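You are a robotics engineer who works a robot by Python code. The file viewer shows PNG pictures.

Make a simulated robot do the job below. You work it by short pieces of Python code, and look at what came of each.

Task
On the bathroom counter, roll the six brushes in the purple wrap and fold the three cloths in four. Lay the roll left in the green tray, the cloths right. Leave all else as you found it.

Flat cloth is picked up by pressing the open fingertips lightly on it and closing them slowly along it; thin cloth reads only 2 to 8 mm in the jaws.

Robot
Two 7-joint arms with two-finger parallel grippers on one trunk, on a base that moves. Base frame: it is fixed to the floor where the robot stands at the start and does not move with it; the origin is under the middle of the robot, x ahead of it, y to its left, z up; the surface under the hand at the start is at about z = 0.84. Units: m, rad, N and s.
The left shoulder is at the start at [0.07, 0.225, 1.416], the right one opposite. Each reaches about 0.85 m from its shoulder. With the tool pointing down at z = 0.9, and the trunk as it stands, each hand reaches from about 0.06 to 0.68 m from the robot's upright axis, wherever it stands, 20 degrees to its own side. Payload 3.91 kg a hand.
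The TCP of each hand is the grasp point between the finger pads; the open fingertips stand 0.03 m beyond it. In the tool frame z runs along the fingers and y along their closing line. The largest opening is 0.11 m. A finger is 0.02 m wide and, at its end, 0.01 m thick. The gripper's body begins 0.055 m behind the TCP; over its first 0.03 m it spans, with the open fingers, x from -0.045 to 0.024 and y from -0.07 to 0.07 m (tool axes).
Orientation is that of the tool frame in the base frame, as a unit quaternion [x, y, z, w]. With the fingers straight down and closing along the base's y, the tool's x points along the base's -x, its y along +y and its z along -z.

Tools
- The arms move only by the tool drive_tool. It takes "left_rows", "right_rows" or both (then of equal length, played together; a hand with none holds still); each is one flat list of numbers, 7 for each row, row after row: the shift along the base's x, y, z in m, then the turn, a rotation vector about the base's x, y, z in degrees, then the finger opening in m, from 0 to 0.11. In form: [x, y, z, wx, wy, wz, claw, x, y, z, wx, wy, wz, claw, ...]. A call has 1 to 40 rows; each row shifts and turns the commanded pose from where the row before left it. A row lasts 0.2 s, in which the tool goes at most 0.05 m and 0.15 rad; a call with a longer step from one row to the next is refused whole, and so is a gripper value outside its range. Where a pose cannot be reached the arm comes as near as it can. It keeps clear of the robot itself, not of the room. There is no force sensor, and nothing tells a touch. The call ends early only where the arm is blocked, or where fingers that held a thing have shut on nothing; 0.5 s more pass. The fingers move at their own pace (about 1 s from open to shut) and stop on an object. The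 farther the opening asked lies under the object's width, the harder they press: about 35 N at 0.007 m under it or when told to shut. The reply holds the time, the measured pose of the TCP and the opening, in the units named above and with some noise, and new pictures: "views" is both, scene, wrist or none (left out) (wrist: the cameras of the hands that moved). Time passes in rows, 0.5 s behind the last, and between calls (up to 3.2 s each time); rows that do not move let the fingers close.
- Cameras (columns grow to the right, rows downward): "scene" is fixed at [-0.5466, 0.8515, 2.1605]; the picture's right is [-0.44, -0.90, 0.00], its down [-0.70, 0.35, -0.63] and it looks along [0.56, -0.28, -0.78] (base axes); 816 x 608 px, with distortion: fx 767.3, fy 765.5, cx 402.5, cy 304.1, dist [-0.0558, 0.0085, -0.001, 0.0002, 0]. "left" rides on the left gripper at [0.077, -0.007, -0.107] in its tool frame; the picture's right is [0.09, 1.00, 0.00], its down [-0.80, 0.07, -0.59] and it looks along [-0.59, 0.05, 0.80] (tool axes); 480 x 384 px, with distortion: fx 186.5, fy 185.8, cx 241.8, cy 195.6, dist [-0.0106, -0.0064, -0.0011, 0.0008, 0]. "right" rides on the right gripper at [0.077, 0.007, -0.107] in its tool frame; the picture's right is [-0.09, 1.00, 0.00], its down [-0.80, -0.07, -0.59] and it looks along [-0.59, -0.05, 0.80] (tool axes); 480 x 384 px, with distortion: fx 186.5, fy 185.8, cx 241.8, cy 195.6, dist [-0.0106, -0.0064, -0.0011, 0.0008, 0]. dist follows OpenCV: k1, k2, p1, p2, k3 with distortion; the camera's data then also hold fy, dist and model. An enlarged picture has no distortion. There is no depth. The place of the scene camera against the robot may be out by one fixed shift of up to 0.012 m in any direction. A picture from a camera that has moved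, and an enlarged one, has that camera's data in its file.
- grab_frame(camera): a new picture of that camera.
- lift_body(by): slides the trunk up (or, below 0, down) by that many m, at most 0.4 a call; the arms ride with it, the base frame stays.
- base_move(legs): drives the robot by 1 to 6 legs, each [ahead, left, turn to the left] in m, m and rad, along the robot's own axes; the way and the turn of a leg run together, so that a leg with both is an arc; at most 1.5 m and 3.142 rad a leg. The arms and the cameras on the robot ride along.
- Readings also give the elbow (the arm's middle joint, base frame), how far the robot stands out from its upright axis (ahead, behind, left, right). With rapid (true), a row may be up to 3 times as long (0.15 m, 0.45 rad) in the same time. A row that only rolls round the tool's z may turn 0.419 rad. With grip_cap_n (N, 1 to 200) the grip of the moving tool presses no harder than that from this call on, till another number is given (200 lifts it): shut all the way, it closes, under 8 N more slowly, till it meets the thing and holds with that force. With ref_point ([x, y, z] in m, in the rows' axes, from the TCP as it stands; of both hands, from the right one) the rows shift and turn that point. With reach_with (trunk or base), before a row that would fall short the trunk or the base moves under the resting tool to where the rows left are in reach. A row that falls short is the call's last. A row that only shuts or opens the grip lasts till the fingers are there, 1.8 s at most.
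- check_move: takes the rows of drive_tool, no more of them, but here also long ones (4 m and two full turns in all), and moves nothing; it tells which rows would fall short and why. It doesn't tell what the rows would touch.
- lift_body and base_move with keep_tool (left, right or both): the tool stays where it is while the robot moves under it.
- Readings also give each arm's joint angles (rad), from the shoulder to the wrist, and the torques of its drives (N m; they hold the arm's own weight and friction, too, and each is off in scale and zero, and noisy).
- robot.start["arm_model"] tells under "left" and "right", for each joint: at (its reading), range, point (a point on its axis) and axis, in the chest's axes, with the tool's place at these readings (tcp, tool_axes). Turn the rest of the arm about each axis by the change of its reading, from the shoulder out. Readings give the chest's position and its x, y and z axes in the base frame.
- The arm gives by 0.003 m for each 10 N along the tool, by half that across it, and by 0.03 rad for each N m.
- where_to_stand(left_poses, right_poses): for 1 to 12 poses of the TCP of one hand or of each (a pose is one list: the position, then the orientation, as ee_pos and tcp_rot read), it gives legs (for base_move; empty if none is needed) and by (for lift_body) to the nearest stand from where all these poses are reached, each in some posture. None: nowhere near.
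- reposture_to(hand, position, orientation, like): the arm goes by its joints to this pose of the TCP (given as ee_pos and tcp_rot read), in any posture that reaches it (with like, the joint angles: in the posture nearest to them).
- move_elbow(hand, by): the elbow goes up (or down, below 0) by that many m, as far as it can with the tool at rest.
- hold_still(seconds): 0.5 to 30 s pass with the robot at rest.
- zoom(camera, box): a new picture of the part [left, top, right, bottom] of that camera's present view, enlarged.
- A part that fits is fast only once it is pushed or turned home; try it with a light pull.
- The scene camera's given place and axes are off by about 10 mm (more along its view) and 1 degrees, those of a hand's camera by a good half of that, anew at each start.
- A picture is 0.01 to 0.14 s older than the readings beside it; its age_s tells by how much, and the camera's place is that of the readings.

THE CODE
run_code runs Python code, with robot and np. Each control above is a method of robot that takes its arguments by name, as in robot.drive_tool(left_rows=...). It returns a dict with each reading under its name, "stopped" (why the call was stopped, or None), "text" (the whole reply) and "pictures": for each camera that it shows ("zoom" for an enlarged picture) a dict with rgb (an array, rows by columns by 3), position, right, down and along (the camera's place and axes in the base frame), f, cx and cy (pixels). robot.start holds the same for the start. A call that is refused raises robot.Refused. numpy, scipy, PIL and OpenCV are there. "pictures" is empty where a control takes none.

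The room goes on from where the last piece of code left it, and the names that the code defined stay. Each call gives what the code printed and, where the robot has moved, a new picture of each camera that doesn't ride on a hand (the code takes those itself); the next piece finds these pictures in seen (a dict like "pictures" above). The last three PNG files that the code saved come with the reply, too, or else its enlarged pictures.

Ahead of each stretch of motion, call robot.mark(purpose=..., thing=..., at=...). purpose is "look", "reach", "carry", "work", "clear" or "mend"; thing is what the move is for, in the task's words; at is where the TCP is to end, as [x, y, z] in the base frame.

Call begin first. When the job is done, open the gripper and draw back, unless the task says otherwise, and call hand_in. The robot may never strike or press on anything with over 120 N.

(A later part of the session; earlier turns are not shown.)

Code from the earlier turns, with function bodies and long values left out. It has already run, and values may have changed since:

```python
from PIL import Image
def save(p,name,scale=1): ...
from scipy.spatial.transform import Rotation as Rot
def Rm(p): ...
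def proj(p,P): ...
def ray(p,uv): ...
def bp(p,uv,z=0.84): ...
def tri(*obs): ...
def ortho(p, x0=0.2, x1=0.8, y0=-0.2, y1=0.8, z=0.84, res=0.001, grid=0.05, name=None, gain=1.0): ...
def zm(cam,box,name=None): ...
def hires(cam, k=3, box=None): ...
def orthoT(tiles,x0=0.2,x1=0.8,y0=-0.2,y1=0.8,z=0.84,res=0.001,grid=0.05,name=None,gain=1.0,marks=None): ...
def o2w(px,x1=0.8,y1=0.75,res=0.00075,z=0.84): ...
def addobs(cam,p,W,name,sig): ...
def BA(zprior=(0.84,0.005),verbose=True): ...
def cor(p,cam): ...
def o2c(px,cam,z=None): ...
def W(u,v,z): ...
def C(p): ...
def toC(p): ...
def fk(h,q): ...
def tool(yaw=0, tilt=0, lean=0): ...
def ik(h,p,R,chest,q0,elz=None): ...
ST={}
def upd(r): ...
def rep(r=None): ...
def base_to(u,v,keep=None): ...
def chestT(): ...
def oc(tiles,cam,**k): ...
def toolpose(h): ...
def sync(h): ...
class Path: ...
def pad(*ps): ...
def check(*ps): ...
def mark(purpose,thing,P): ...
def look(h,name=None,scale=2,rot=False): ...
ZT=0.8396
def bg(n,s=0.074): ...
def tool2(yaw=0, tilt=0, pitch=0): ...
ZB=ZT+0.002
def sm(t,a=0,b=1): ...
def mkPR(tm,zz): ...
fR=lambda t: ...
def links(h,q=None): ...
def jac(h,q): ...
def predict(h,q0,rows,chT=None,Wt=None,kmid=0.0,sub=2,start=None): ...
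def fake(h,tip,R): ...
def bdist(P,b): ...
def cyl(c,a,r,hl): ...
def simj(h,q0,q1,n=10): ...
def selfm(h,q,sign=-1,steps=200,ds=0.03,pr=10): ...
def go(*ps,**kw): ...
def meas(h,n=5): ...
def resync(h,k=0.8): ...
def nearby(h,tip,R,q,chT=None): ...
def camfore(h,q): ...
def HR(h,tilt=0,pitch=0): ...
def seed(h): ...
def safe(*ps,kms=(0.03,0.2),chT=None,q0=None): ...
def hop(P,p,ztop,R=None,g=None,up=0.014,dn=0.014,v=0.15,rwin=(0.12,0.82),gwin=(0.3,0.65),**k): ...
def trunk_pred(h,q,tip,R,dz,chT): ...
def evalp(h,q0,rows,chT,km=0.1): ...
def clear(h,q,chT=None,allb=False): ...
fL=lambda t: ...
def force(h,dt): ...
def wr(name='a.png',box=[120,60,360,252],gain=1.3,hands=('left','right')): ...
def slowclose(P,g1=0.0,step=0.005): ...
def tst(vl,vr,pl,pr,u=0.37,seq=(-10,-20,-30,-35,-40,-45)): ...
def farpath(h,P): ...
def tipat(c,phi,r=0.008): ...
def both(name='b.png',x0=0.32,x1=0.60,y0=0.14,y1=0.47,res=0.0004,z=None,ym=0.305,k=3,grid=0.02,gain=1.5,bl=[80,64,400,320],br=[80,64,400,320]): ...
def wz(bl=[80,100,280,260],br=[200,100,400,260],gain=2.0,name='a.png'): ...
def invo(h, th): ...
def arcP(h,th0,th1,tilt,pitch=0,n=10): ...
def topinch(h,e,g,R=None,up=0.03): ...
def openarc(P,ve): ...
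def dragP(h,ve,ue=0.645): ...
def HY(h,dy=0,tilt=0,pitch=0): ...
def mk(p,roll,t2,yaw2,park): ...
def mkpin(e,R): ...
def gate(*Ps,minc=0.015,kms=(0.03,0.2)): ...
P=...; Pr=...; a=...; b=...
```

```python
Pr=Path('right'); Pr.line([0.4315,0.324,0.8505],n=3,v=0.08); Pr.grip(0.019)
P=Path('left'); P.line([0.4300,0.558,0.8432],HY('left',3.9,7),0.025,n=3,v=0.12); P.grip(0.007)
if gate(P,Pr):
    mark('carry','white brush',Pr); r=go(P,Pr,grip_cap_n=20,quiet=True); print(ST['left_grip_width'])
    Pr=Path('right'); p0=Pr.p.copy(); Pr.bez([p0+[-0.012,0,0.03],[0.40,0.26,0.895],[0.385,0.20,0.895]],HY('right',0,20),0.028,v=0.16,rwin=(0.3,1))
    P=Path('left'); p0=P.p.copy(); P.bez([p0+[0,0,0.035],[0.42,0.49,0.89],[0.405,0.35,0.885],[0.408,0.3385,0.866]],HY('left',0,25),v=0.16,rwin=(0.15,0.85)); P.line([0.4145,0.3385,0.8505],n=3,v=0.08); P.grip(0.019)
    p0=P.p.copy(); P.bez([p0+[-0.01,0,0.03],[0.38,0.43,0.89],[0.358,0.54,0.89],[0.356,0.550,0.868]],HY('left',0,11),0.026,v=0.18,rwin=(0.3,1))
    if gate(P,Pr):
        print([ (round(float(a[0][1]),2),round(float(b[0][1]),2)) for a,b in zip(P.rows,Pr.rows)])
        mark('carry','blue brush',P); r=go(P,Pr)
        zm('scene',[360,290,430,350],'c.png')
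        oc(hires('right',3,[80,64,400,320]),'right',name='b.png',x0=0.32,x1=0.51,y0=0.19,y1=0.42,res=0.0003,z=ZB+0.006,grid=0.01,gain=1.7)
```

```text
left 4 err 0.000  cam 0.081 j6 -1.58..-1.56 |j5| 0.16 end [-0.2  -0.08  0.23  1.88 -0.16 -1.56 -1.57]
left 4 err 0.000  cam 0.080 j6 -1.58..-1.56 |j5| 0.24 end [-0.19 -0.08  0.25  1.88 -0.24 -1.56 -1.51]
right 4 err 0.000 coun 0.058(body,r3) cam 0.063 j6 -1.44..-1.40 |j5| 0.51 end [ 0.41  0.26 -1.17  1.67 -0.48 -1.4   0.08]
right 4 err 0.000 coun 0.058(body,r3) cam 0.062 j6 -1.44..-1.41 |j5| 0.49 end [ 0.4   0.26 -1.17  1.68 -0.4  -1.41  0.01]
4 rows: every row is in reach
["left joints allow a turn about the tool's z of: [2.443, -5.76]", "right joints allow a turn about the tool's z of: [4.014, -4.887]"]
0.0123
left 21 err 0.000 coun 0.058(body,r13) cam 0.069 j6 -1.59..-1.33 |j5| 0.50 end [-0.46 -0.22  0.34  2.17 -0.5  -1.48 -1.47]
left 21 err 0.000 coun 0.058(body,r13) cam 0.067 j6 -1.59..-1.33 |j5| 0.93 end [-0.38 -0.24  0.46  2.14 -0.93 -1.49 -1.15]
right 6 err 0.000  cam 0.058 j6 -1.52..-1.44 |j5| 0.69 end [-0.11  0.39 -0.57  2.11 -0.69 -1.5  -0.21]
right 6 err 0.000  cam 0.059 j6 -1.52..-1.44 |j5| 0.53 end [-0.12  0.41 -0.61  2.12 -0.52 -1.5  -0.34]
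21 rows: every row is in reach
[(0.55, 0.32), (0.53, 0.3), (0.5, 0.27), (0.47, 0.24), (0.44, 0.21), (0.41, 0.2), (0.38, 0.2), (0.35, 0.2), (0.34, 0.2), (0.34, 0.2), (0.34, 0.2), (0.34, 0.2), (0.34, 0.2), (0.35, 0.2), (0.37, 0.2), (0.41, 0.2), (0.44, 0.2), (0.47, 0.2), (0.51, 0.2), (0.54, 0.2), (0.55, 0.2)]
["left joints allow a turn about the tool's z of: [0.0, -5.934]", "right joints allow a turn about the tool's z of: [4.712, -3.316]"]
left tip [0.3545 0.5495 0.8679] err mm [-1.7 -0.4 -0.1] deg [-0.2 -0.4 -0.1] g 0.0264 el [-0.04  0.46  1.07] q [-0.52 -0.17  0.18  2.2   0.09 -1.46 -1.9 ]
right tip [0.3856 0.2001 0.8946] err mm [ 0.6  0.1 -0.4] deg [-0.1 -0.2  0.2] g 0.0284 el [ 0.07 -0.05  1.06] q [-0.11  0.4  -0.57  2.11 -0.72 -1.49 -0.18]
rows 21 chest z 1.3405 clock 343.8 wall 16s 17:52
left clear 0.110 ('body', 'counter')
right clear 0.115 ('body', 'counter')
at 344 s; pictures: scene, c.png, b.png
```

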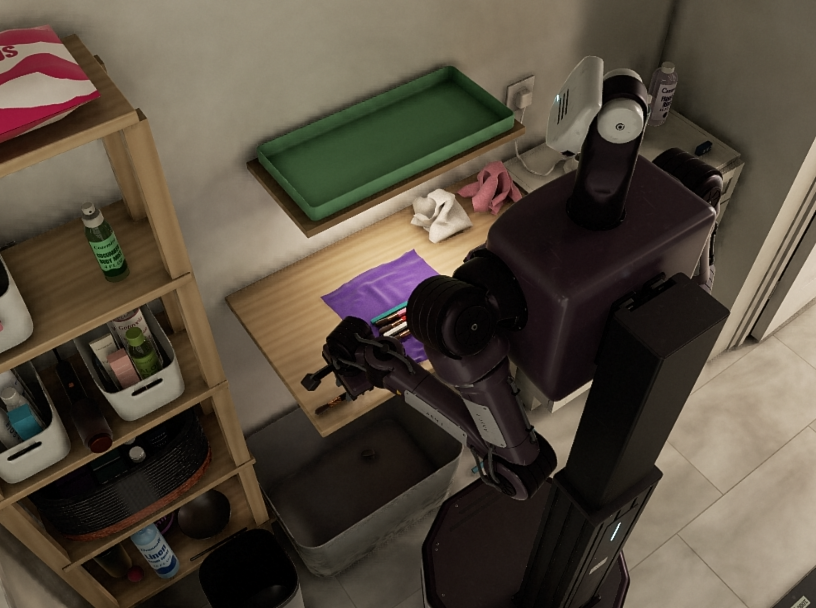

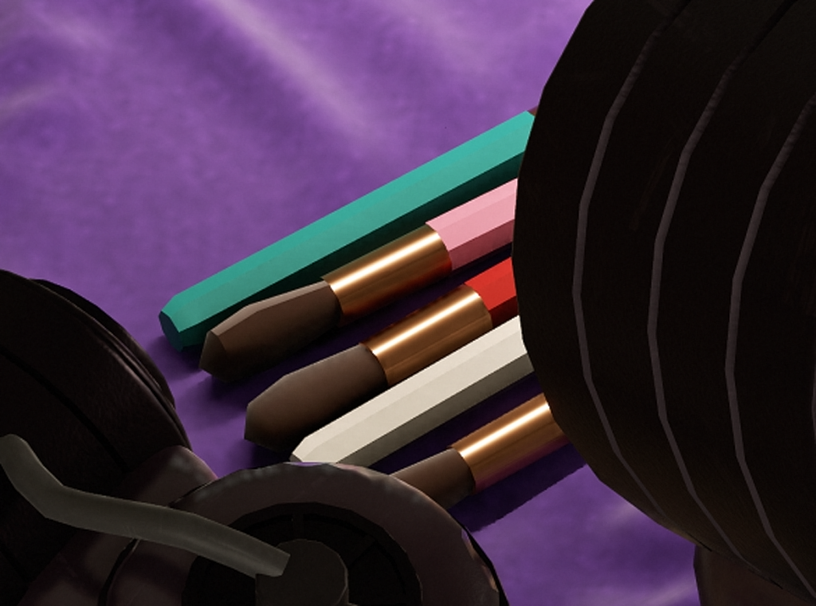

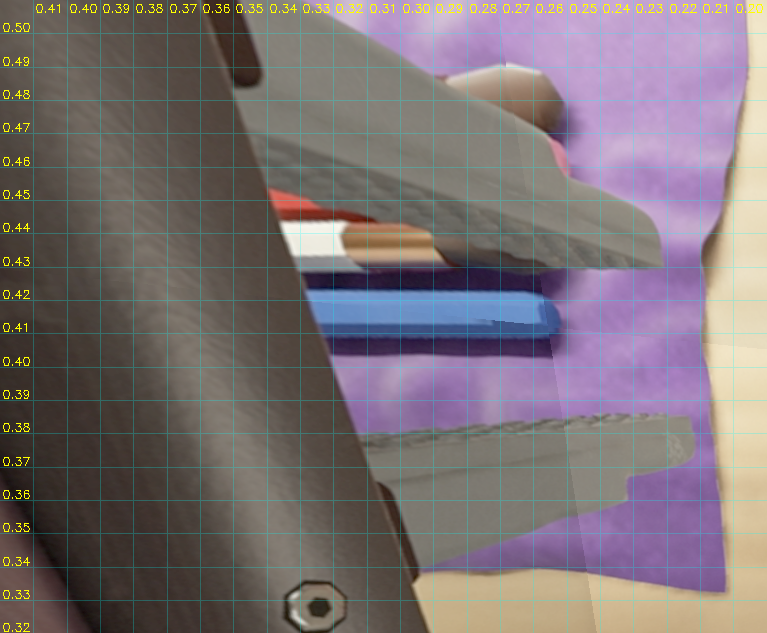

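```python
P=Path('left'); P.line([0.3575,0.550,0.8435],HY('left',0,9),0.025,n=3,v=0.12); P.grip(0.007)
if gate(P):
    mark('reach','black brush',P); r=go(P,grip_cap_n=20,quiet=True); print(ST['left_grip_width'])
    P=Path('left'); p0=P.p.copy(); P.bez([p0+[0,0,0.035],[0.375,0.48,0.89],[0.388,0.35,0.885],[0.392,0.3355,0.866]],HY('left',0,25),v=0.16,rwin=(0.15,0.85)); P.line([0.398,0.3355,0.8505],n=3,v=0.08); P.grip(0.019)
    p0=P.p.copy(); P.bez([p0+[-0.01,0,0.03],[0.37,0.39,0.89],[0.352,0.432,0.885]],HY('left',0,12),0.03,v=0.16,rwin=(0.3,1))
    Pr=Path('right'); Pr.hold(len(P.rows)-4); Pr.line([0.348,0.228,0.885],HY('right',0,13),0.03,n=4)
    if gate(P,Pr):
        mark('carry','black brush',P); r=go(P,Pr)
        both('b.png',x0=0.31,x1=0.52,y0=0.18,y1=0.48,ym=0.33,res=0.00028,z=ZB+0.003,bl=[80,64,400,320],br=[80,64,400,320],gain=1.7)
        wr(box=[140,80,340,240],gain=1.5)
```

```text
left 4 err 0.000  cam 0.081 j6 -1.47..-1.46 |j5| 0.09 end [-0.46 -0.15  0.19  2.09  0.07 -1.46 -1.87]
left 4 err 0.000  cam 0.081 j6 -1.47..-1.46 |j5| 0.10 end [-0.46 -0.15  0.23  2.09 -0.1  -1.46 -1.74]
4 rows: every row is in reach
["left joints allow a turn about the tool's z of: [2.443, -2.618]"]
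0.0123
left 19 err 0.000  cam 0.071 j6 -1.51..-1.32 |j5| 0.52 end [-0.44  0.3  -0.39  2.22  0.22 -1.51 -1.3 ]
left 19 err 0.000  cam 0.064 j6 -1.52..-1.34 |j5| 0.33 end [-0.47  0.2  -0.22  2.22 -0.33 -1.52 -0.94]
right 19 err 0.000  cam 0.053 j6 -1.61..-1.50 |j5| 0.71 end [-0.18  0.27 -0.6   2.08 -0.6  -1.61 -0.34]
right 19 err 0.000  cam 0.054 j6 -1.60..-1.50 |j5| 0.67 end [-0.16  0.33 -0.7   2.1  -0.28 -1.6  -0.54]
19 rows: every row is in reach
["left joints allow a turn about the tool's z of: [2.793, -5.061]", "right joints allow a turn about the tool's z of: [4.538, -3.142]"]
left tip [0.3505 0.4322 0.8843] err mm [-1.6  0.2 -0.7] deg [ 0.  -0.3 -0.2] g 0.0304 el [-0.01  0.6   1.07] q [-0.41  0.36 -0.49  2.22  0.47 -1.51 -1.44]
right tip [0.3485 0.2285 0.8844] err mm [ 0.5  0.4 -0.6] deg [0.3 0.  0.2] g 0.0284 el [ 0.05 -0.    1.05] q [-0.2   0.24 -0.55  2.09 -0.73 -1.61 -0.26]
rows 19 chest z 1.3406 clock 350.8 wall 13s 17:53
left clear 0.125 ('body', 'counter')
right clear 0.125 ('body', 'counter')
at 351 s; pictures: scene, b.png, a.png
```

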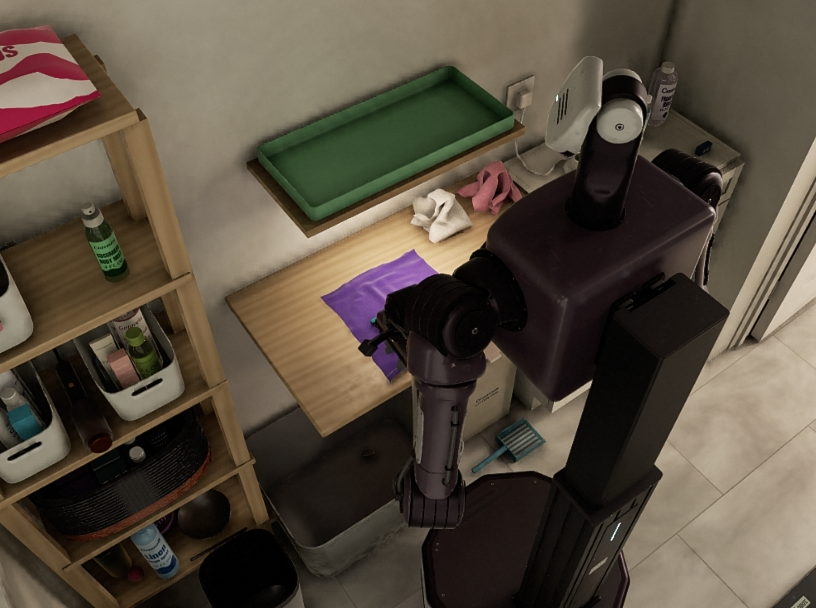

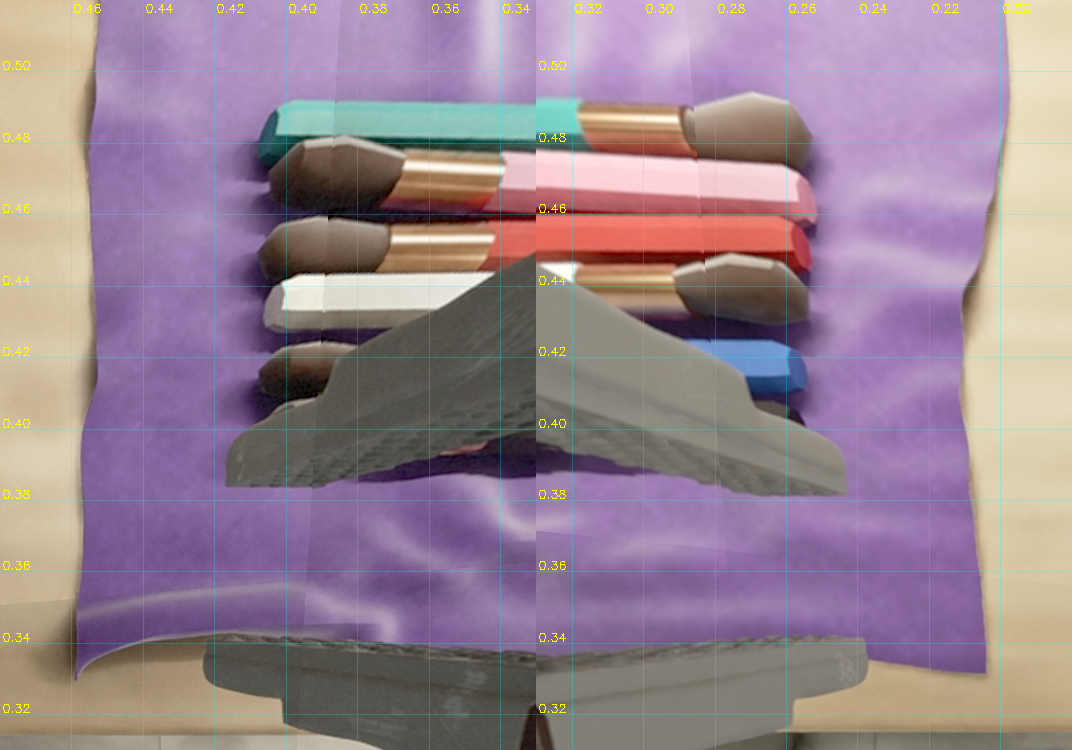

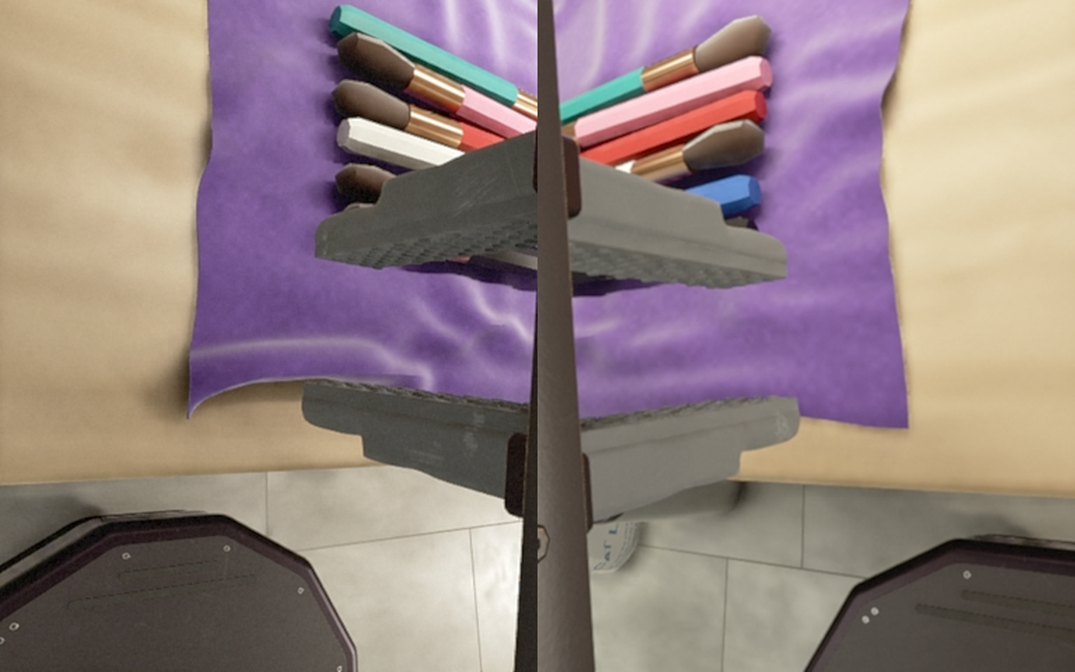

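```python
Ps=[]
for h,e,g in (('left',[0.348,0.429,0.8391],0.03),('right',[0.3445,0.231,0.8391],0.028)):
    P=Path(h); e=np.array(e); P.bez([e+[0,0,0.025],e+[0,0,0.007]],HY(h,0,0),g,n=4,v=0.12); P.line(e,n=2); Ps.append(P)
if gate(*Ps):
    mark('reach','purple wrap',Ps[0]); r=go(*Ps,grip_cap_n=200)
    r=go(*[Path(h).grip(0.0) for h in ('left','right')],grip_cap_n=20)
    wr(box=[160,90,320,218],gain=1.6)
```

```text
left 6 err 0.000  cam 0.079 j6 -1.67..-1.54 |j5| 0.44 end [-0.33  0.16 -0.37  2.    0.37 -1.64 -1.53]
left 6 err 0.000  cam 0.075 j6 -1.66..-1.54 |j5| 0.39 end [-0.35  0.12 -0.3   2.01  0.14 -1.64 -1.38]
right 6 err 0.000  cam 0.046 j6 -1.72..-1.63 |j5| 0.72 end [-0.21  0.01 -0.39  1.86 -0.67 -1.69 -0.52]
right 6 err 0.000  cam 0.048 j6 -1.70..-1.63 |j5| 0.66 end [-0.21  0.06 -0.46  1.88 -0.44 -1.68 -0.68]
6 rows: every row is in reach
["left joints allow a turn about the tool's z of: [2.443, -1.222]", "right joints allow a turn about the tool's z of: [0.175, -1.222]"]
left tip [0.3472 0.4291 0.841 ] err mm [-1.   0.1  1.9] deg [ 0.1 -0.3  0.1] g 0.0304 el [0.01 0.55 1.05] q [-0.33  0.19 -0.41  2.02  0.41 -1.65 -1.53]
right tip [0.3456 0.2318 0.841 ] err mm [0.9 0.9 1.9] deg [-0.1 -0.2  0.2] g 0.0282 el [0.04 0.06 1.04] q [-0.21  0.   -0.38  1.87 -0.73 -1.7  -0.48]
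rows 6 chest z 1.341 clock 352.3 wall 4s 17:54
left clear 0.088 ('body', 'counter')
right clear 0.088 ('body', 'counter')
["left joints allow a turn about the tool's z of: [2.443, -1.222]", "right joints allow a turn about the tool's z of: [0.175, -1.222]"]
left tip [0.3473 0.4286 0.8411] err mm [-0.9 -0.5  2. ] deg [ 0.1 -0.4  0.1] g 0.002 el [0.01 0.55 1.05] q [-0.33  0.18 -0.4   2.02  0.41 -1.64 -1.53]
right tip [0.3465 0.2316 0.8412] err mm [2.  0.5 2.1] deg [ 0.1 -0.1  0.3] g 0.002 el [0.04 0.07 1.04] q [-0.22 -0.01 -0.37  1.87 -0.73 -1.7  -0.5 ]
rows 1 chest z 1.3407 clock 354.6 wall 15s 17:54
left clear 0.088 ('body', 'counter')
right clear 0.087 ('body', 'counter')
at 355 s; pictures: scene, a.png
```

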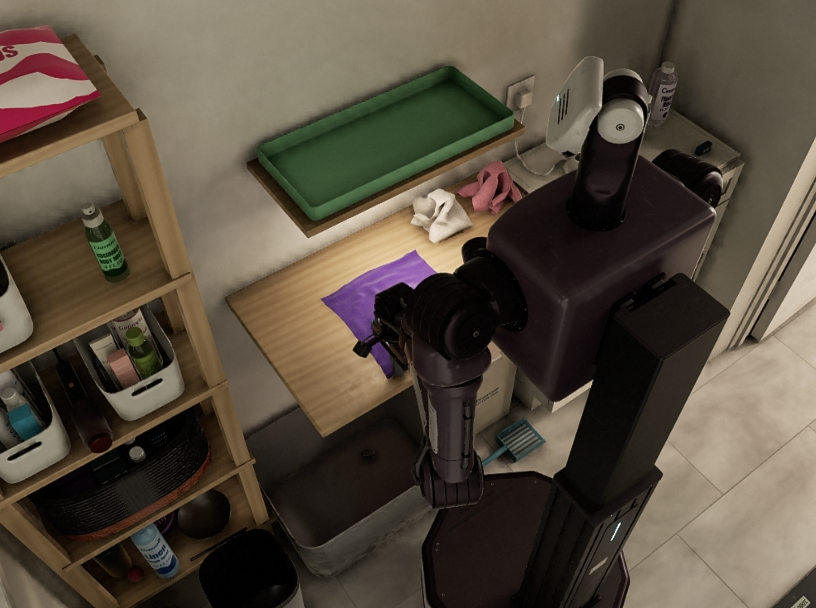

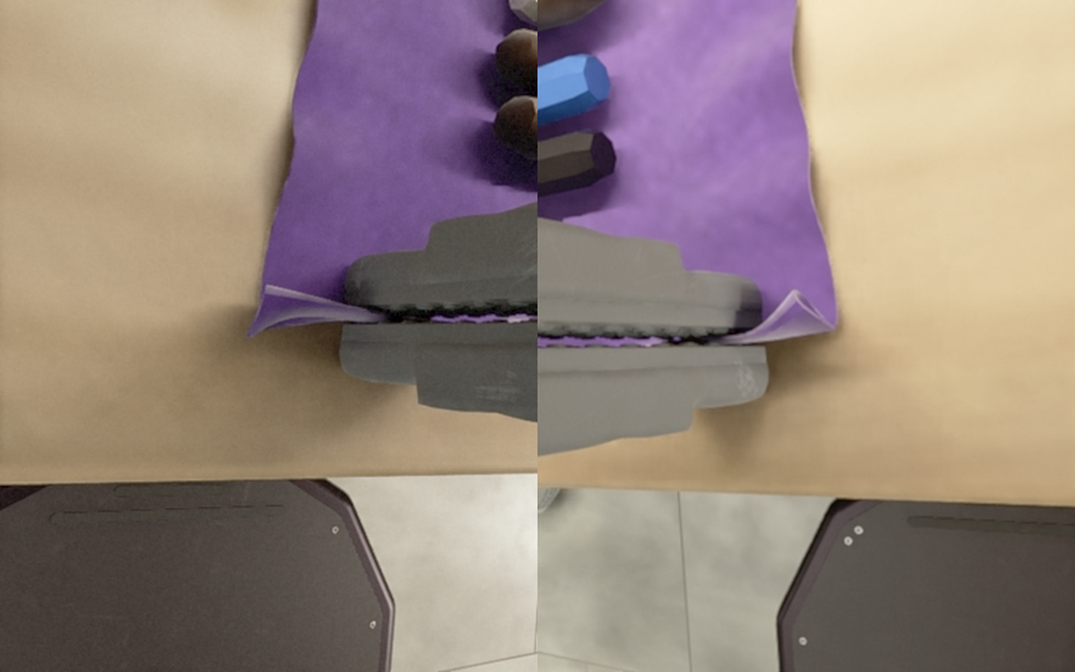

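```python
a=oc(hires('left',4,[180,96,420,288]),'left',x0=0.33,x1=0.63,y0=0.38,y1=0.47,res=0.0004,z=ZB+0.006,grid=0.01,gain=1.7)
b=oc(hires('right',4,[60,96,300,288]),'right',x0=0.33,x1=0.63,y0=0.19,y1=0.28,res=0.0004,z=ZB+0.006,grid=0.01,gain=1.7)
Ps=[]
for h,dv in (('left',0.003),('right',-0.003)):
    P=Path(h); p0=P.p.copy(); P.bez([p0+[0.002,dv,0.025],[0.362,p0[1]+dv,0.885],[0.388,p0[1]+dv,0.890]],HY(h,0,8),n=6,v=0.06); Ps.append(P)
if gate(*Ps):
    mark('work','purple wrap',Ps[0]); r=go(*Ps)
    c=oc(hires('left',4,[180,96,420,288]),'left',x0=0.33,x1=0.63,y0=0.36,y1=0.47,res=0.0004,z=ZB+0.006,grid=0.01,gain=1.7)
    d=oc(hires('right',4,[60,96,300,288]),'right',x0=0.33,x1=0.63,y0=0.19,y1=0.30,res=0.0004,z=ZB+0.006,grid=0.01,gain=1.7)
    Image.fromarray(np.hstack([a,b,c,d])).save('b.png')
    wr(box=[140,90,340,250],gain=1.6)
```

```text
left 8 err 0.000  cam 0.077 j6 -1.67..-1.65 |j5| 0.40 end [-0.27  0.2  -0.38  2.1   0.34 -1.66 -1.48]
left 8 err 0.000  cam 0.073 j6 -1.66..-1.65 |j5| 0.35 end [-0.3   0.15 -0.29  2.11  0.1  -1.65 -1.34]
right 8 err 0.000  cam 0.044 j6 -1.74..-1.70 |j5| 0.72 end [-0.14  0.02 -0.41  1.95 -0.65 -1.72 -0.53]
right 8 err 0.000  cam 0.047 j6 -1.72..-1.70 |j5| 0.66 end [-0.13  0.1  -0.5   1.97 -0.35 -1.7  -0.72]
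8 rows: every row is in reach
["left joints allow a turn about the tool's z of: [2.269, -1.047]", "right joints allow a turn about the tool's z of: [0.0, -1.047]"]
left tip [0.3867 0.431  0.8894] err mm [-1.3 -0.9 -0.6] deg [-0.2 -0.  -0. ] g 0.002 el [0.03 0.57 1.05] q [-0.26  0.24 -0.44  2.12  0.45 -1.66 -1.52]
right tip [0.3892 0.2288 0.8901] err mm [1.4 0.8 0.1] deg [0.1 0.4 0.1] g 0.002 el [0.06 0.07 1.04] q [-0.15 -0.   -0.37  1.96 -0.73 -1.73 -0.5 ]
rows 8 chest z 1.3403 clock 356.7 wall 14s 17:55
left clear 0.109 ('j6', 'shelf')
right clear 0.086 ('j6', 'shelf')
at 357 s; pictures: scene, b.png, a.png
```

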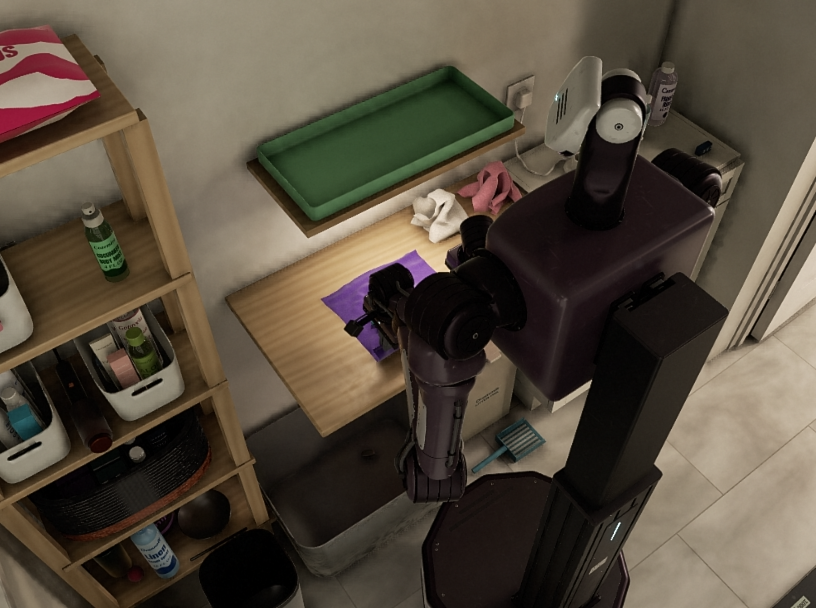

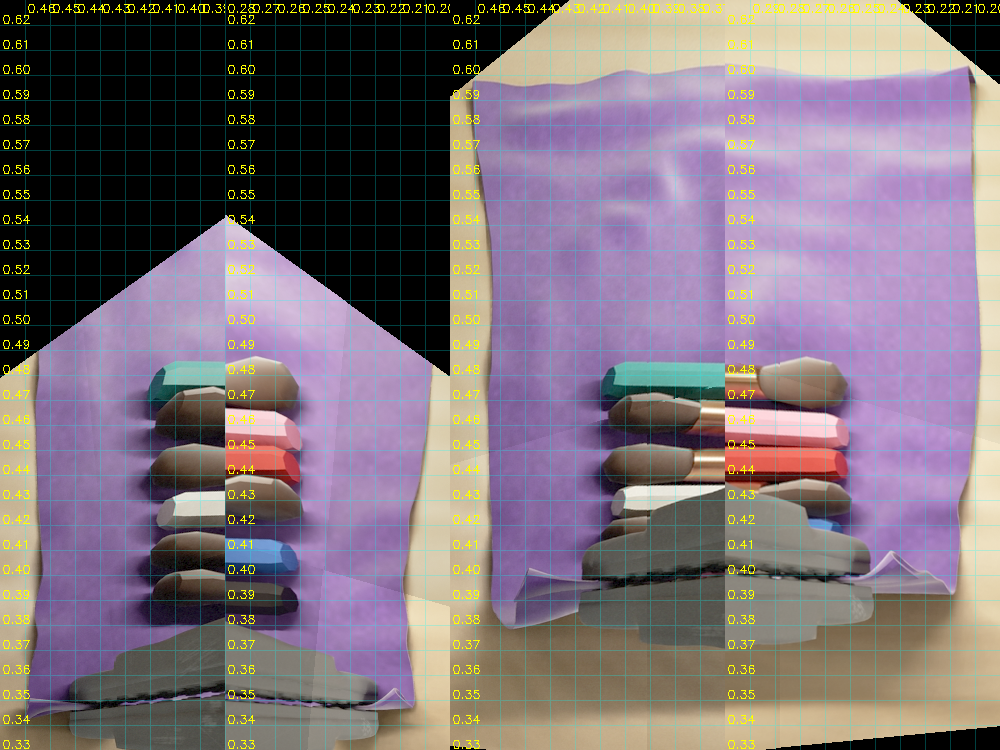

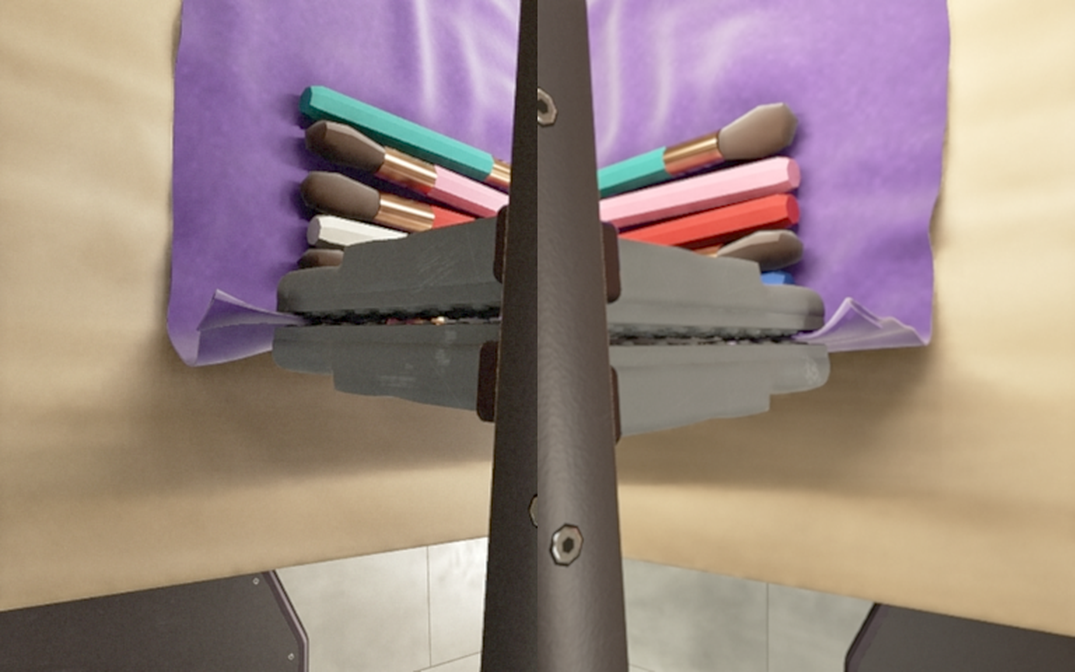

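```python
def rowview(x0=0.38,x1=0.52,z=ZB+0.006):
    c=oc(hires('left',4,[120,96,360,288]),'left',x0=x0,x1=x1,y0=0.33,y1=0.47,res=0.00025,z=z,grid=0.01,gain=1.7)
    d=oc(hires('right',4,[120,96,360,288]),'right',x0=x0,x1=x1,y0=0.19,y1=0.33,res=0.00025,z=z,grid=0.01,gain=1.7)
    Image.fromarray(np.hstack([c,d])).save('b.png')
Ps=[]
for h in ('left','right'):
    P=Path(h); p0=P.p.copy(); P.bez([[0.405,p0[1],0.906],[0.424,p0[1],0.913]],HY(h,0,20),n=7,v=0.05); Ps.append(P)
if gate(*Ps):
    mark('work','purple wrap',Ps[0]); r=go(*Ps); rowview(); wr(box=[140,90,340,250],gain=1.7)
```

```text
left 7 err 0.000  cam 0.079 j6 -1.65..-1.49 |j5| 0.44 end [-0.27  0.28 -0.43  2.16  0.4  -1.49 -1.46]
left 7 err 0.000  cam 0.076 j6 -1.65..-1.48 |j5| 0.39 end [-0.29  0.26 -0.35  2.17  0.13 -1.48 -1.26]
right 7 err 0.000  cam 0.045 j6 -1.72..-1.59 |j5| 0.72 end [-0.01  0.23 -0.56  2.01 -0.64 -1.59 -0.33]
right 7 err 0.000  cam 0.046 j6 -1.71..-1.58 |j5| 0.65 end [-0.01  0.28 -0.63  2.03 -0.38 -1.58 -0.51]
7 rows: every row is in reach
["left joints allow a turn about the tool's z of: [2.967, -5.236]", "right joints allow a turn about the tool's z of: [4.712, -3.142]"]
left tip [0.4237 0.4314 0.9121] err mm [-0.3 -0.6 -0.9] deg [ 0.  -0.1 -0. ] g 0.002 el [0.03 0.59 1.06] q [-0.26  0.3  -0.46  2.17  0.46 -1.48 -1.47]
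right tip [0.4254 0.2292 0.913 ] err mm [1.5 1.2 0. ] deg [-0.   0.2  0.4] g 0.002 el [0.1  0.   1.04] q [-0.02  0.21 -0.53  2.01 -0.71 -1.59 -0.3 ]
rows 7 chest z 1.3403 clock 358.6 wall 16s 17:55
left clear 0.098 ('body', 'shelf')
right clear 0.094 ('j6', 'shelf')
at 359 s; pictures: scene, b.png, a.png
```

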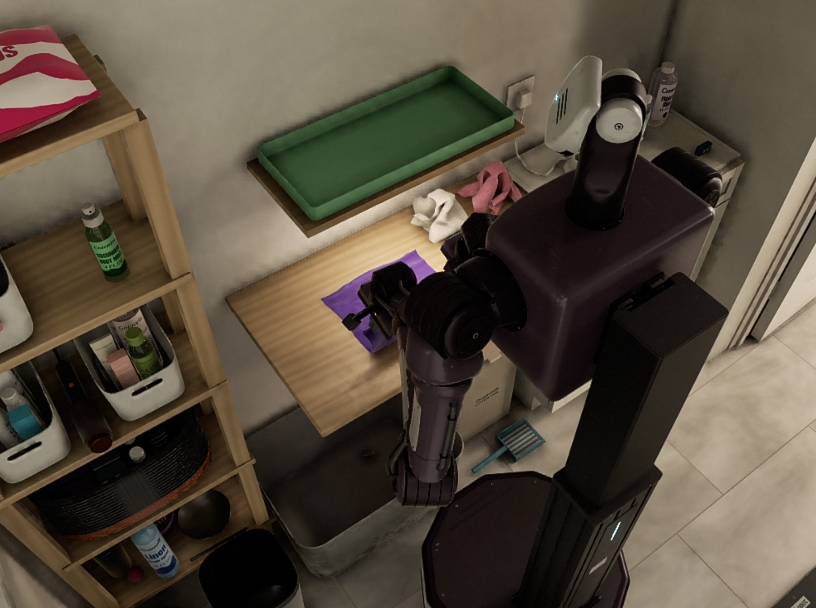

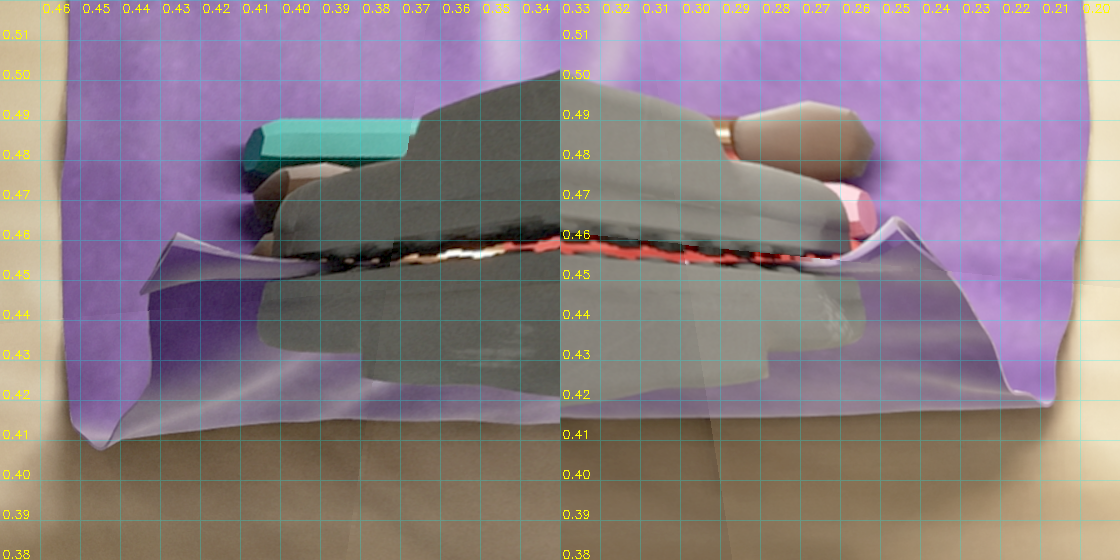

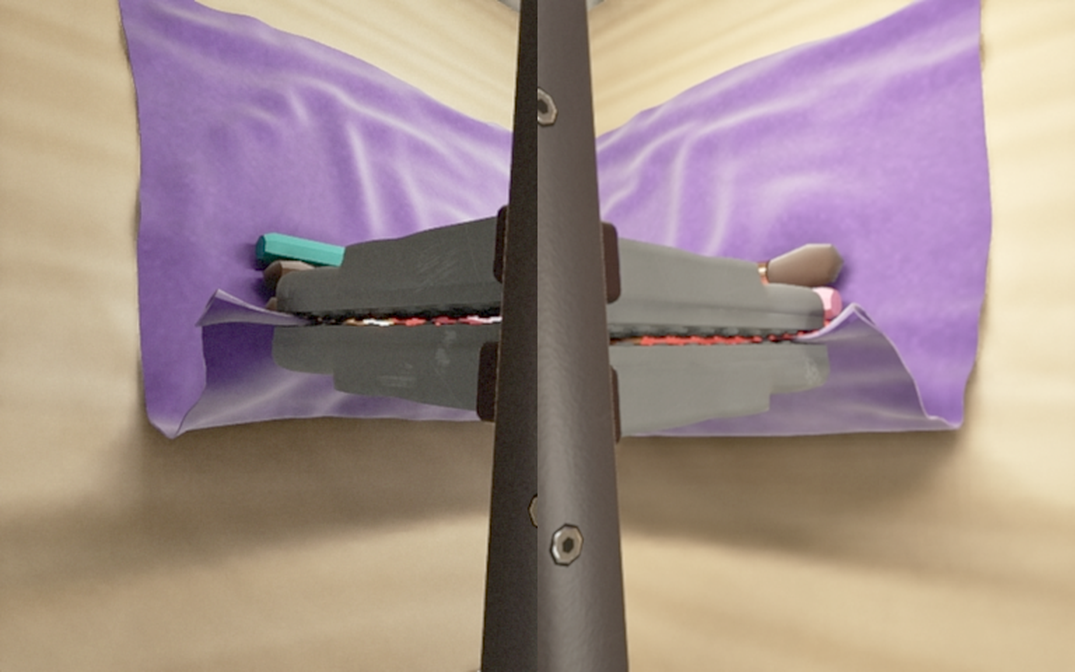

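```python
Ps=[]
for h in ('left','right'):
    P=Path(h); p0=P.p.copy(); P.bez([[0.45,p0[1],0.912],[0.473,p0[1],0.89],[0.478,p0[1],0.864]],HY(h,0,17),n=8,v=0.06); Ps.append(P)
if gate(*Ps):
    mark('work','purple wrap',Ps[0]); r=go(*Ps); rowview(0.39,0.53,ZB+0.012); wr(box=[140,90,340,250],gain=1.7)
```

```text
left 8 err 0.000  cam 0.081 j6 -1.50..-1.43 |j5| 0.43 end [-0.13  0.1  -0.31  1.87  0.29 -1.43 -1.53]
left 8 err 0.000 shel 0.058(j6,r6) cam 0.077 j6 -1.50..-1.43 |j5| 0.37 end [-0.13  0.13 -0.26  1.87 -0.05 -1.43 -1.23]
right 8 err 0.000 shel 0.049(j6,r6) cam 0.054 j6 -1.59..-1.46 |j5| 0.70 end [ 0.13  0.18 -0.55  1.72 -0.64 -1.46 -0.37]
right 8 err 0.000 shel 0.047(j6,r6) cam 0.054 j6 -1.59..-1.47 |j5| 0.65 end [ 0.11  0.18 -0.56  1.73 -0.47 -1.47 -0.52]
8 rows: every row is in reach
["left joints allow a turn about the tool's z of: [3.665, -1.745]", "right joints allow a turn about the tool's z of: [4.189, -4.538]"]
left tip [0.4769 0.4309 0.8635] err mm [-1.2 -1.  -0.6] deg [-0.2 -0.3 -0.2] g 0.002 el [0.07 0.53 1.04] q [-0.14  0.1  -0.33  1.88  0.35 -1.42 -1.57]
right tip [0.4792 0.229  0.8641] err mm [1.2 1.  0.1] deg [ 0.1 -0.1 -0.1] g 0.002 el [0.14 0.01 1.05] q [ 0.13  0.19 -0.55  1.73 -0.68 -1.45 -0.33]
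rows 8 chest z 1.3403 clock 360.6 wall 16s 17:56
left clear 0.076 ('j6', 'shelf')
right clear 0.053 ('j6', 'shelf')
at 361 s; pictures: scene, b.png, a.png
```

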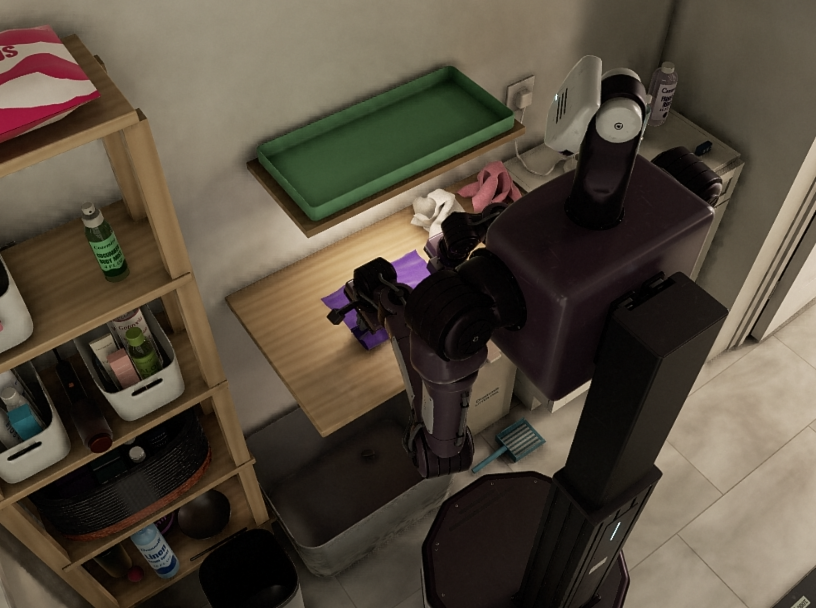

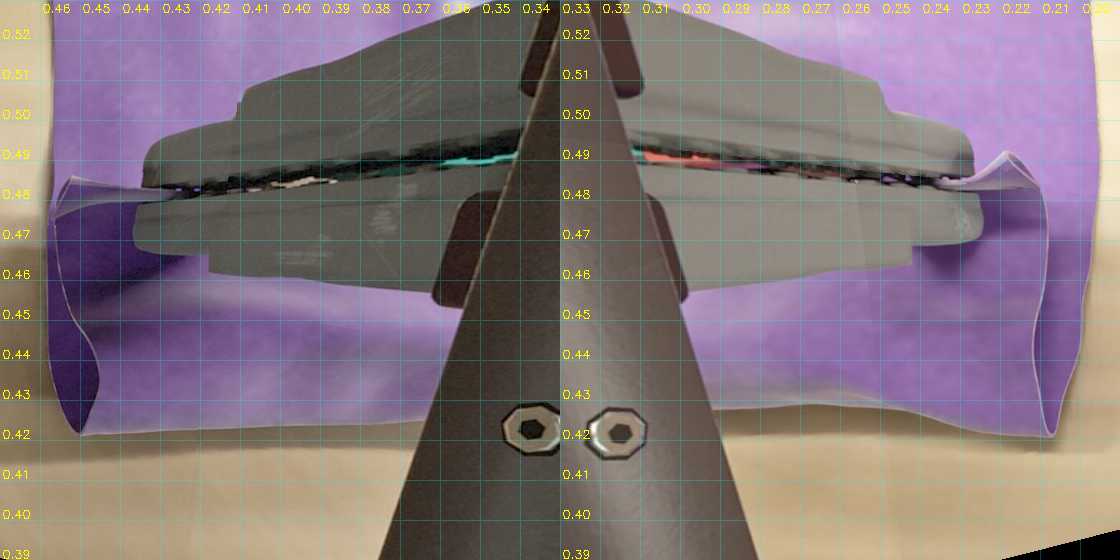

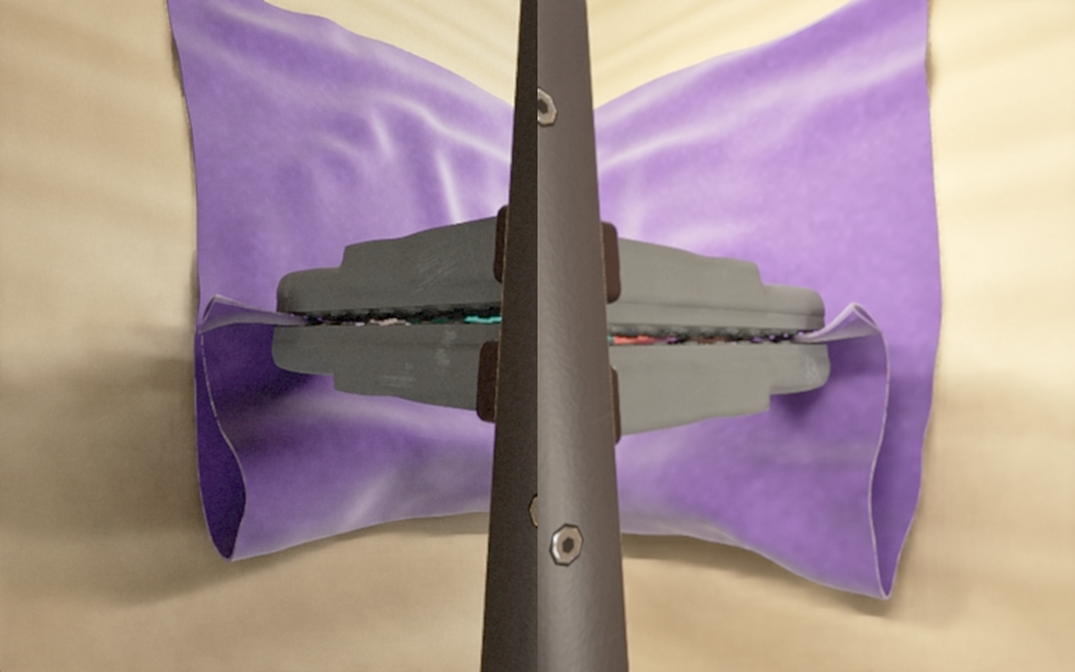

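```python
Ps=[]
for h,v1 in (('left',0.428),('right',0.232)):
    P=Path(h); P.grip(0.018); p0=P.p.copy()
    P.bez([p0+[0.02,0,-0.004],p0+[0.04,0,-0.008],[0.535,v1,0.862],[0.555,v1,0.868]],HY(h,0,16),0.03,n=8,v=0.08,gwin=(0.6,1)); Ps.append(P)
if gate(*Ps):
    mark('work','purple wrap',Ps[0]); r=go(*Ps,grip_cap_n=200)
    both('b.png',x0=0.40,x1=0.64,y0=0.18,y1=0.48,ym=0.33,res=0.00028,z=ZB+0.004,bl=[0,64,320,320],br=[160,64,480,320],gain=1.7)
    wr(box=[40,40,440,344],gain=1.6); zm('scene',[320,240,460,370],'c.png')
```

```text
left 9 err 0.000 shel 0.028(j6,r9) cam 0.081 j6 -1.45..-1.42 |j5| 0.33 end [ 0.12  0.02 -0.25  1.61  0.2  -1.45 -1.51]
left 9 err 0.000 shel 0.024(j6,r9) cam 0.075 j6 -1.45..-1.43 |j5| 0.27 end [ 0.13  0.06 -0.2   1.61 -0.2  -1.45 -1.16]
right 9 err 0.000 shel 0.014(j5,r9) cam 0.063 j6 -1.46..-1.42 |j5| 0.67 end [ 0.34  0.07 -0.48  1.43 -0.67 -1.42 -0.44]
right 9 err 0.000 shel 0.018(j5,r9) cam 0.062 j6 -1.46..-1.43 |j5| 0.66 end [ 0.33  0.07 -0.48  1.44 -0.6  -1.43 -0.51]
9 rows: every row is in reach
GATE CLOSED
at 361 s; pictures: scene
```

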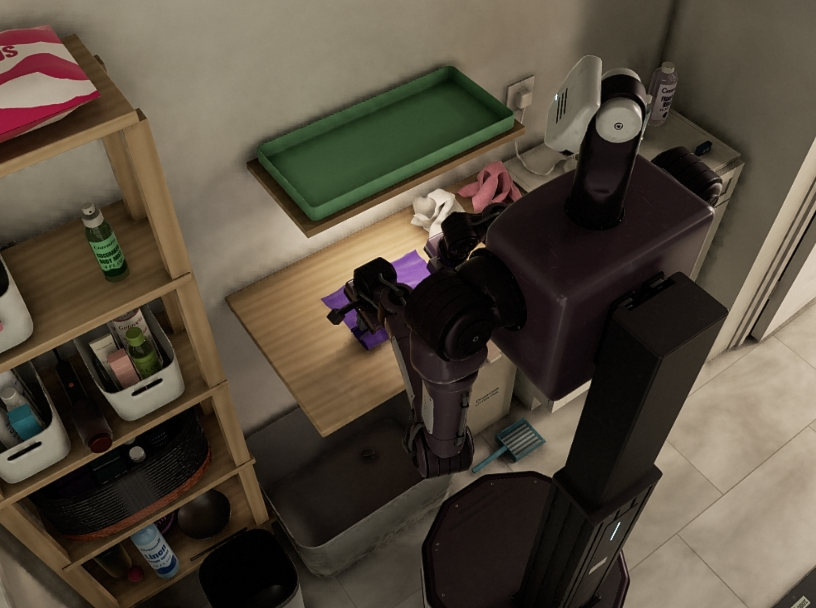

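```python
o=selfm('right',ST['right_joint angles'],-1,steps=100,pr=8); o2=selfm('right',ST['right_joint angles'],1,steps=30,pr=8)
def toFar(h,v1,tl=20):
    P=Path(h); P.grip(0.018); p0=P.p.copy()
    P.bez([p0+[0.02,0,-0.004],p0+[0.04,0,-0.008],[0.535,v1,0.860],[0.555,v1,0.864]],HY(h,0,tl),0.03,n=8,v=0.08,gwin=(0.6,1)); return P
for q0 in (ST['right_joint angles'],o[len(o)//2],o[-2]):
    P=toFar('right',0.232); e=np.array([0.592,0.232,0.8391]); P.bez([e+[-0.01,0,0.018],e+[0,0,0.006]],HY('right',0,0),n=5); P.line(e,n=2); print(np.round(q0,2)); safe(P,q0=q0)
P=toFar('left',0.428); e=np.array([0.592,0.428,0.8391]); P.bez([e+[-0.01,0,0.018],e+[0,0,0.006]],HY('left',0,0),n=5); P.line(e,n=2); safe(P)
```

```text
0 [ 0.13  0.19 -0.55  1.73 -0.65 -1.45 -0.35] el [0.142 0.007 1.048] 0.052 ('j6', 'shelf')
8 [ 0.1   0.19 -0.56  1.75 -0.48 -1.46 -0.51] el [0.134 0.008 1.046] 0.052 ('j6', 'shelf')
16 [ 0.08  0.19 -0.58  1.76 -0.3  -1.46 -0.67] el [0.128 0.009 1.045] 0.052 ('j6', 'shelf')
24 [ 0.07  0.18 -0.61  1.76 -0.12 -1.47 -0.82] el [0.123 0.011 1.044] 0.054 ('j6', 'shelf')
32 [ 0.06  0.17 -0.64  1.77  0.06 -1.47 -0.98] el [0.121 0.014 1.044] 0.056 ('j6', 'shelf')
40 [ 0.06  0.16 -0.66  1.76  0.24 -1.46 -1.13] el [0.12  0.018 1.043] 0.059 ('j6', 'shelf')
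48 [ 0.06  0.14 -0.69  1.75  0.42 -1.46 -1.29] el [0.12  0.024 1.043] 0.063 ('j6', 'shelf')
56 [ 0.06  0.12 -0.71  1.73  0.59 -1.46 -1.45] el [0.122 0.031 1.042] 0.069 ('j6', 'shelf')
64 [ 0.07  0.09 -0.72  1.71  0.77 -1.45 -1.61] el [0.123 0.041 1.042] 0.072 ('j6', 'shelf')
70 [ 0.07  0.06 -0.73  1.7   0.89 -1.44 -1.74] el [0.125 0.049 1.042] 0.068 ('j6', 'shelf')
0 [ 0.14  0.19 -0.55  1.72 -0.7  -1.45 -0.31] el [0.144 0.006 1.048] 0.053 ('j6', 'shelf')
8 [ 0.17  0.2  -0.55  1.7  -0.86 -1.44 -0.14] el [0.155 0.005 1.051] 0.055 ('j6', 'shelf')
16 [ 0.22  0.21 -0.56  1.67 -1.02 -1.42  0.03] el [0.168 0.002 1.055] 0.057 ('j6', 'shelf')
24 [ 0.28  0.23 -0.6   1.65 -1.16 -1.38  0.2 ] el [ 0.183 -0.003  1.061] 0.048 ('fore', 'shelf')
[ 0.13  0.19 -0.55  1.73 -0.68 -1.45 -0.33]
right 16 rows err 0.000 shel 0.016(j5,r11) cam 0.062 j6 -1.48..-1.34 |j5| 0.72 end [ 0.63 -0.12 -0.28  0.85 -0.69 -1.46 -0.6 ]
right 16 rows err 0.000 shel 0.017(j5,r11) cam 0.062 j6 -1.49..-1.35 |j5| 0.66 end [ 0.61 -0.12 -0.27  0.87 -0.62 -1.48 -0.67]
[ 0.06  0.17 -0.65  1.76  0.13 -1.47 -1.04]
right 16 rows err 0.000 shel 0.029(j5,r12) cam 0.071 j6 -1.54..-1.38 |j5| 0.13 end [ 0.54 -0.17 -0.29  0.96 -0.13 -1.52 -1.12]
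right 16 rows err 0.000 shel 0.024(j5,r11) cam 0.064 j6 -1.52..-1.38 |j5| 0.42 end [ 0.57 -0.14 -0.27  0.92 -0.42 -1.5  -0.85]
[ 0.07  0.06 -0.73  1.7   0.87 -1.44 -1.72]
right 16 rows err 0.000 shel 0.030(fore,r14) cam 0.081 j6 -1.53..-1.35 |j5| 0.85 end [ 0.54 -0.22 -0.32  0.93  0.35 -1.51 -1.54]
right 16 rows err 0.000 shel 0.029(j5,r12) cam 0.068 j6 -1.53..-1.38 |j5| 0.76 end [ 0.55 -0.15 -0.28  0.94 -0.28 -1.51 -0.98]
left 16 rows err 0.000 shel 0.032(j5,r12) cam 0.079 j6 -1.59..-1.36 |j5| 0.33 end [ 0.44 -0.07 -0.14  1.12  0.07 -1.57 -1.48]
left 16 rows err 0.000 shel 0.030(j6,r10) cam 0.068 j6 -1.58..-1.36 |j5| 0.41 end [ 0.47 -0.04 -0.08  1.09 -0.41 -1.56 -1.07]
at 361 s; pictures: none, as the robot has not moved
```

```python
Ps=[]
for h,v1 in (('left',0.428),('right',0.232)):
    P=Path(h); P.grip(0.018); p0=P.p.copy()
    P.bez([p0+[0.02,0,-0.004],p0+[0.04,0,-0.007],[0.535,v1,0.858],[0.555,v1,0.860]],HY(h,0,22),0.03,n=8,v=0.08,gwin=(0.6,1)); Ps.append(P)
if gate(*Ps):
    mark('work','purple wrap',Ps[0]); r=go(*Ps,grip_cap_n=200)
    both('b.png',x0=0.40,x1=0.64,y0=0.18,y1=0.48,ym=0.33,res=0.00028,z=ZB+0.004,bl=[0,64,320,320],br=[160,64,480,320],gain=1.7)
    wr(box=[0,20,480,360],gain=1.6); zm('scene',[320,240,460,370],'c.png')
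```

```text
left 9 err 0.000 shel 0.046(j6,r9) cam 0.081 j6 -1.43..-1.31 |j5| 0.33 end [ 0.05  0.04 -0.27  1.65  0.2  -1.31 -1.49]
left 9 err 0.000 shel 0.036(j6,r9) cam 0.078 j6 -1.43..-1.31 |j5| 0.27 end [ 0.08  0.15 -0.27  1.65 -0.2  -1.31 -1.07]
right 9 err 0.000 shel 0.030(j6,r9) cam 0.063 j6 -1.46..-1.30 |j5| 0.67 end [ 0.36  0.2  -0.66  1.49 -0.57 -1.3  -0.35]
right 9 err 0.000 shel 0.030(j6,r9) cam 0.062 j6 -1.46..-1.31 |j5| 0.66 end [ 0.34  0.2  -0.66  1.49 -0.53 -1.31 -0.39]
9 rows: every row is in reach
["left joints allow a turn about the tool's z of: [4.189, -0.873]", "right joints allow a turn about the tool's z of: [2.967, -4.538]"]
left tip [0.5542 0.4279 0.8599] err mm [-0.7 -0.  -0.1] deg [-0.1  0.1 -0. ] g 0.0299 el [0.12 0.5  1.04] q [ 0.04  0.01 -0.28  1.66  0.34 -1.31 -1.63]
right tip [0.557  0.2331 0.8603] err mm [2.2 1.1 0.4] deg [ 0.2  0.3 -0.1] g 0.0299 el [0.2  0.01 1.07] q [ 0.35  0.2  -0.65  1.5  -0.59 -1.31 -0.34]
rows 9 chest z 1.3399 clock 364.3 wall 14s 17:57
left clear 0.045 ('j6', 'shelf')
right clear 0.028 ('j6', 'shelf')
at 364 s; pictures: scene, b.png, a.png, c.png
```

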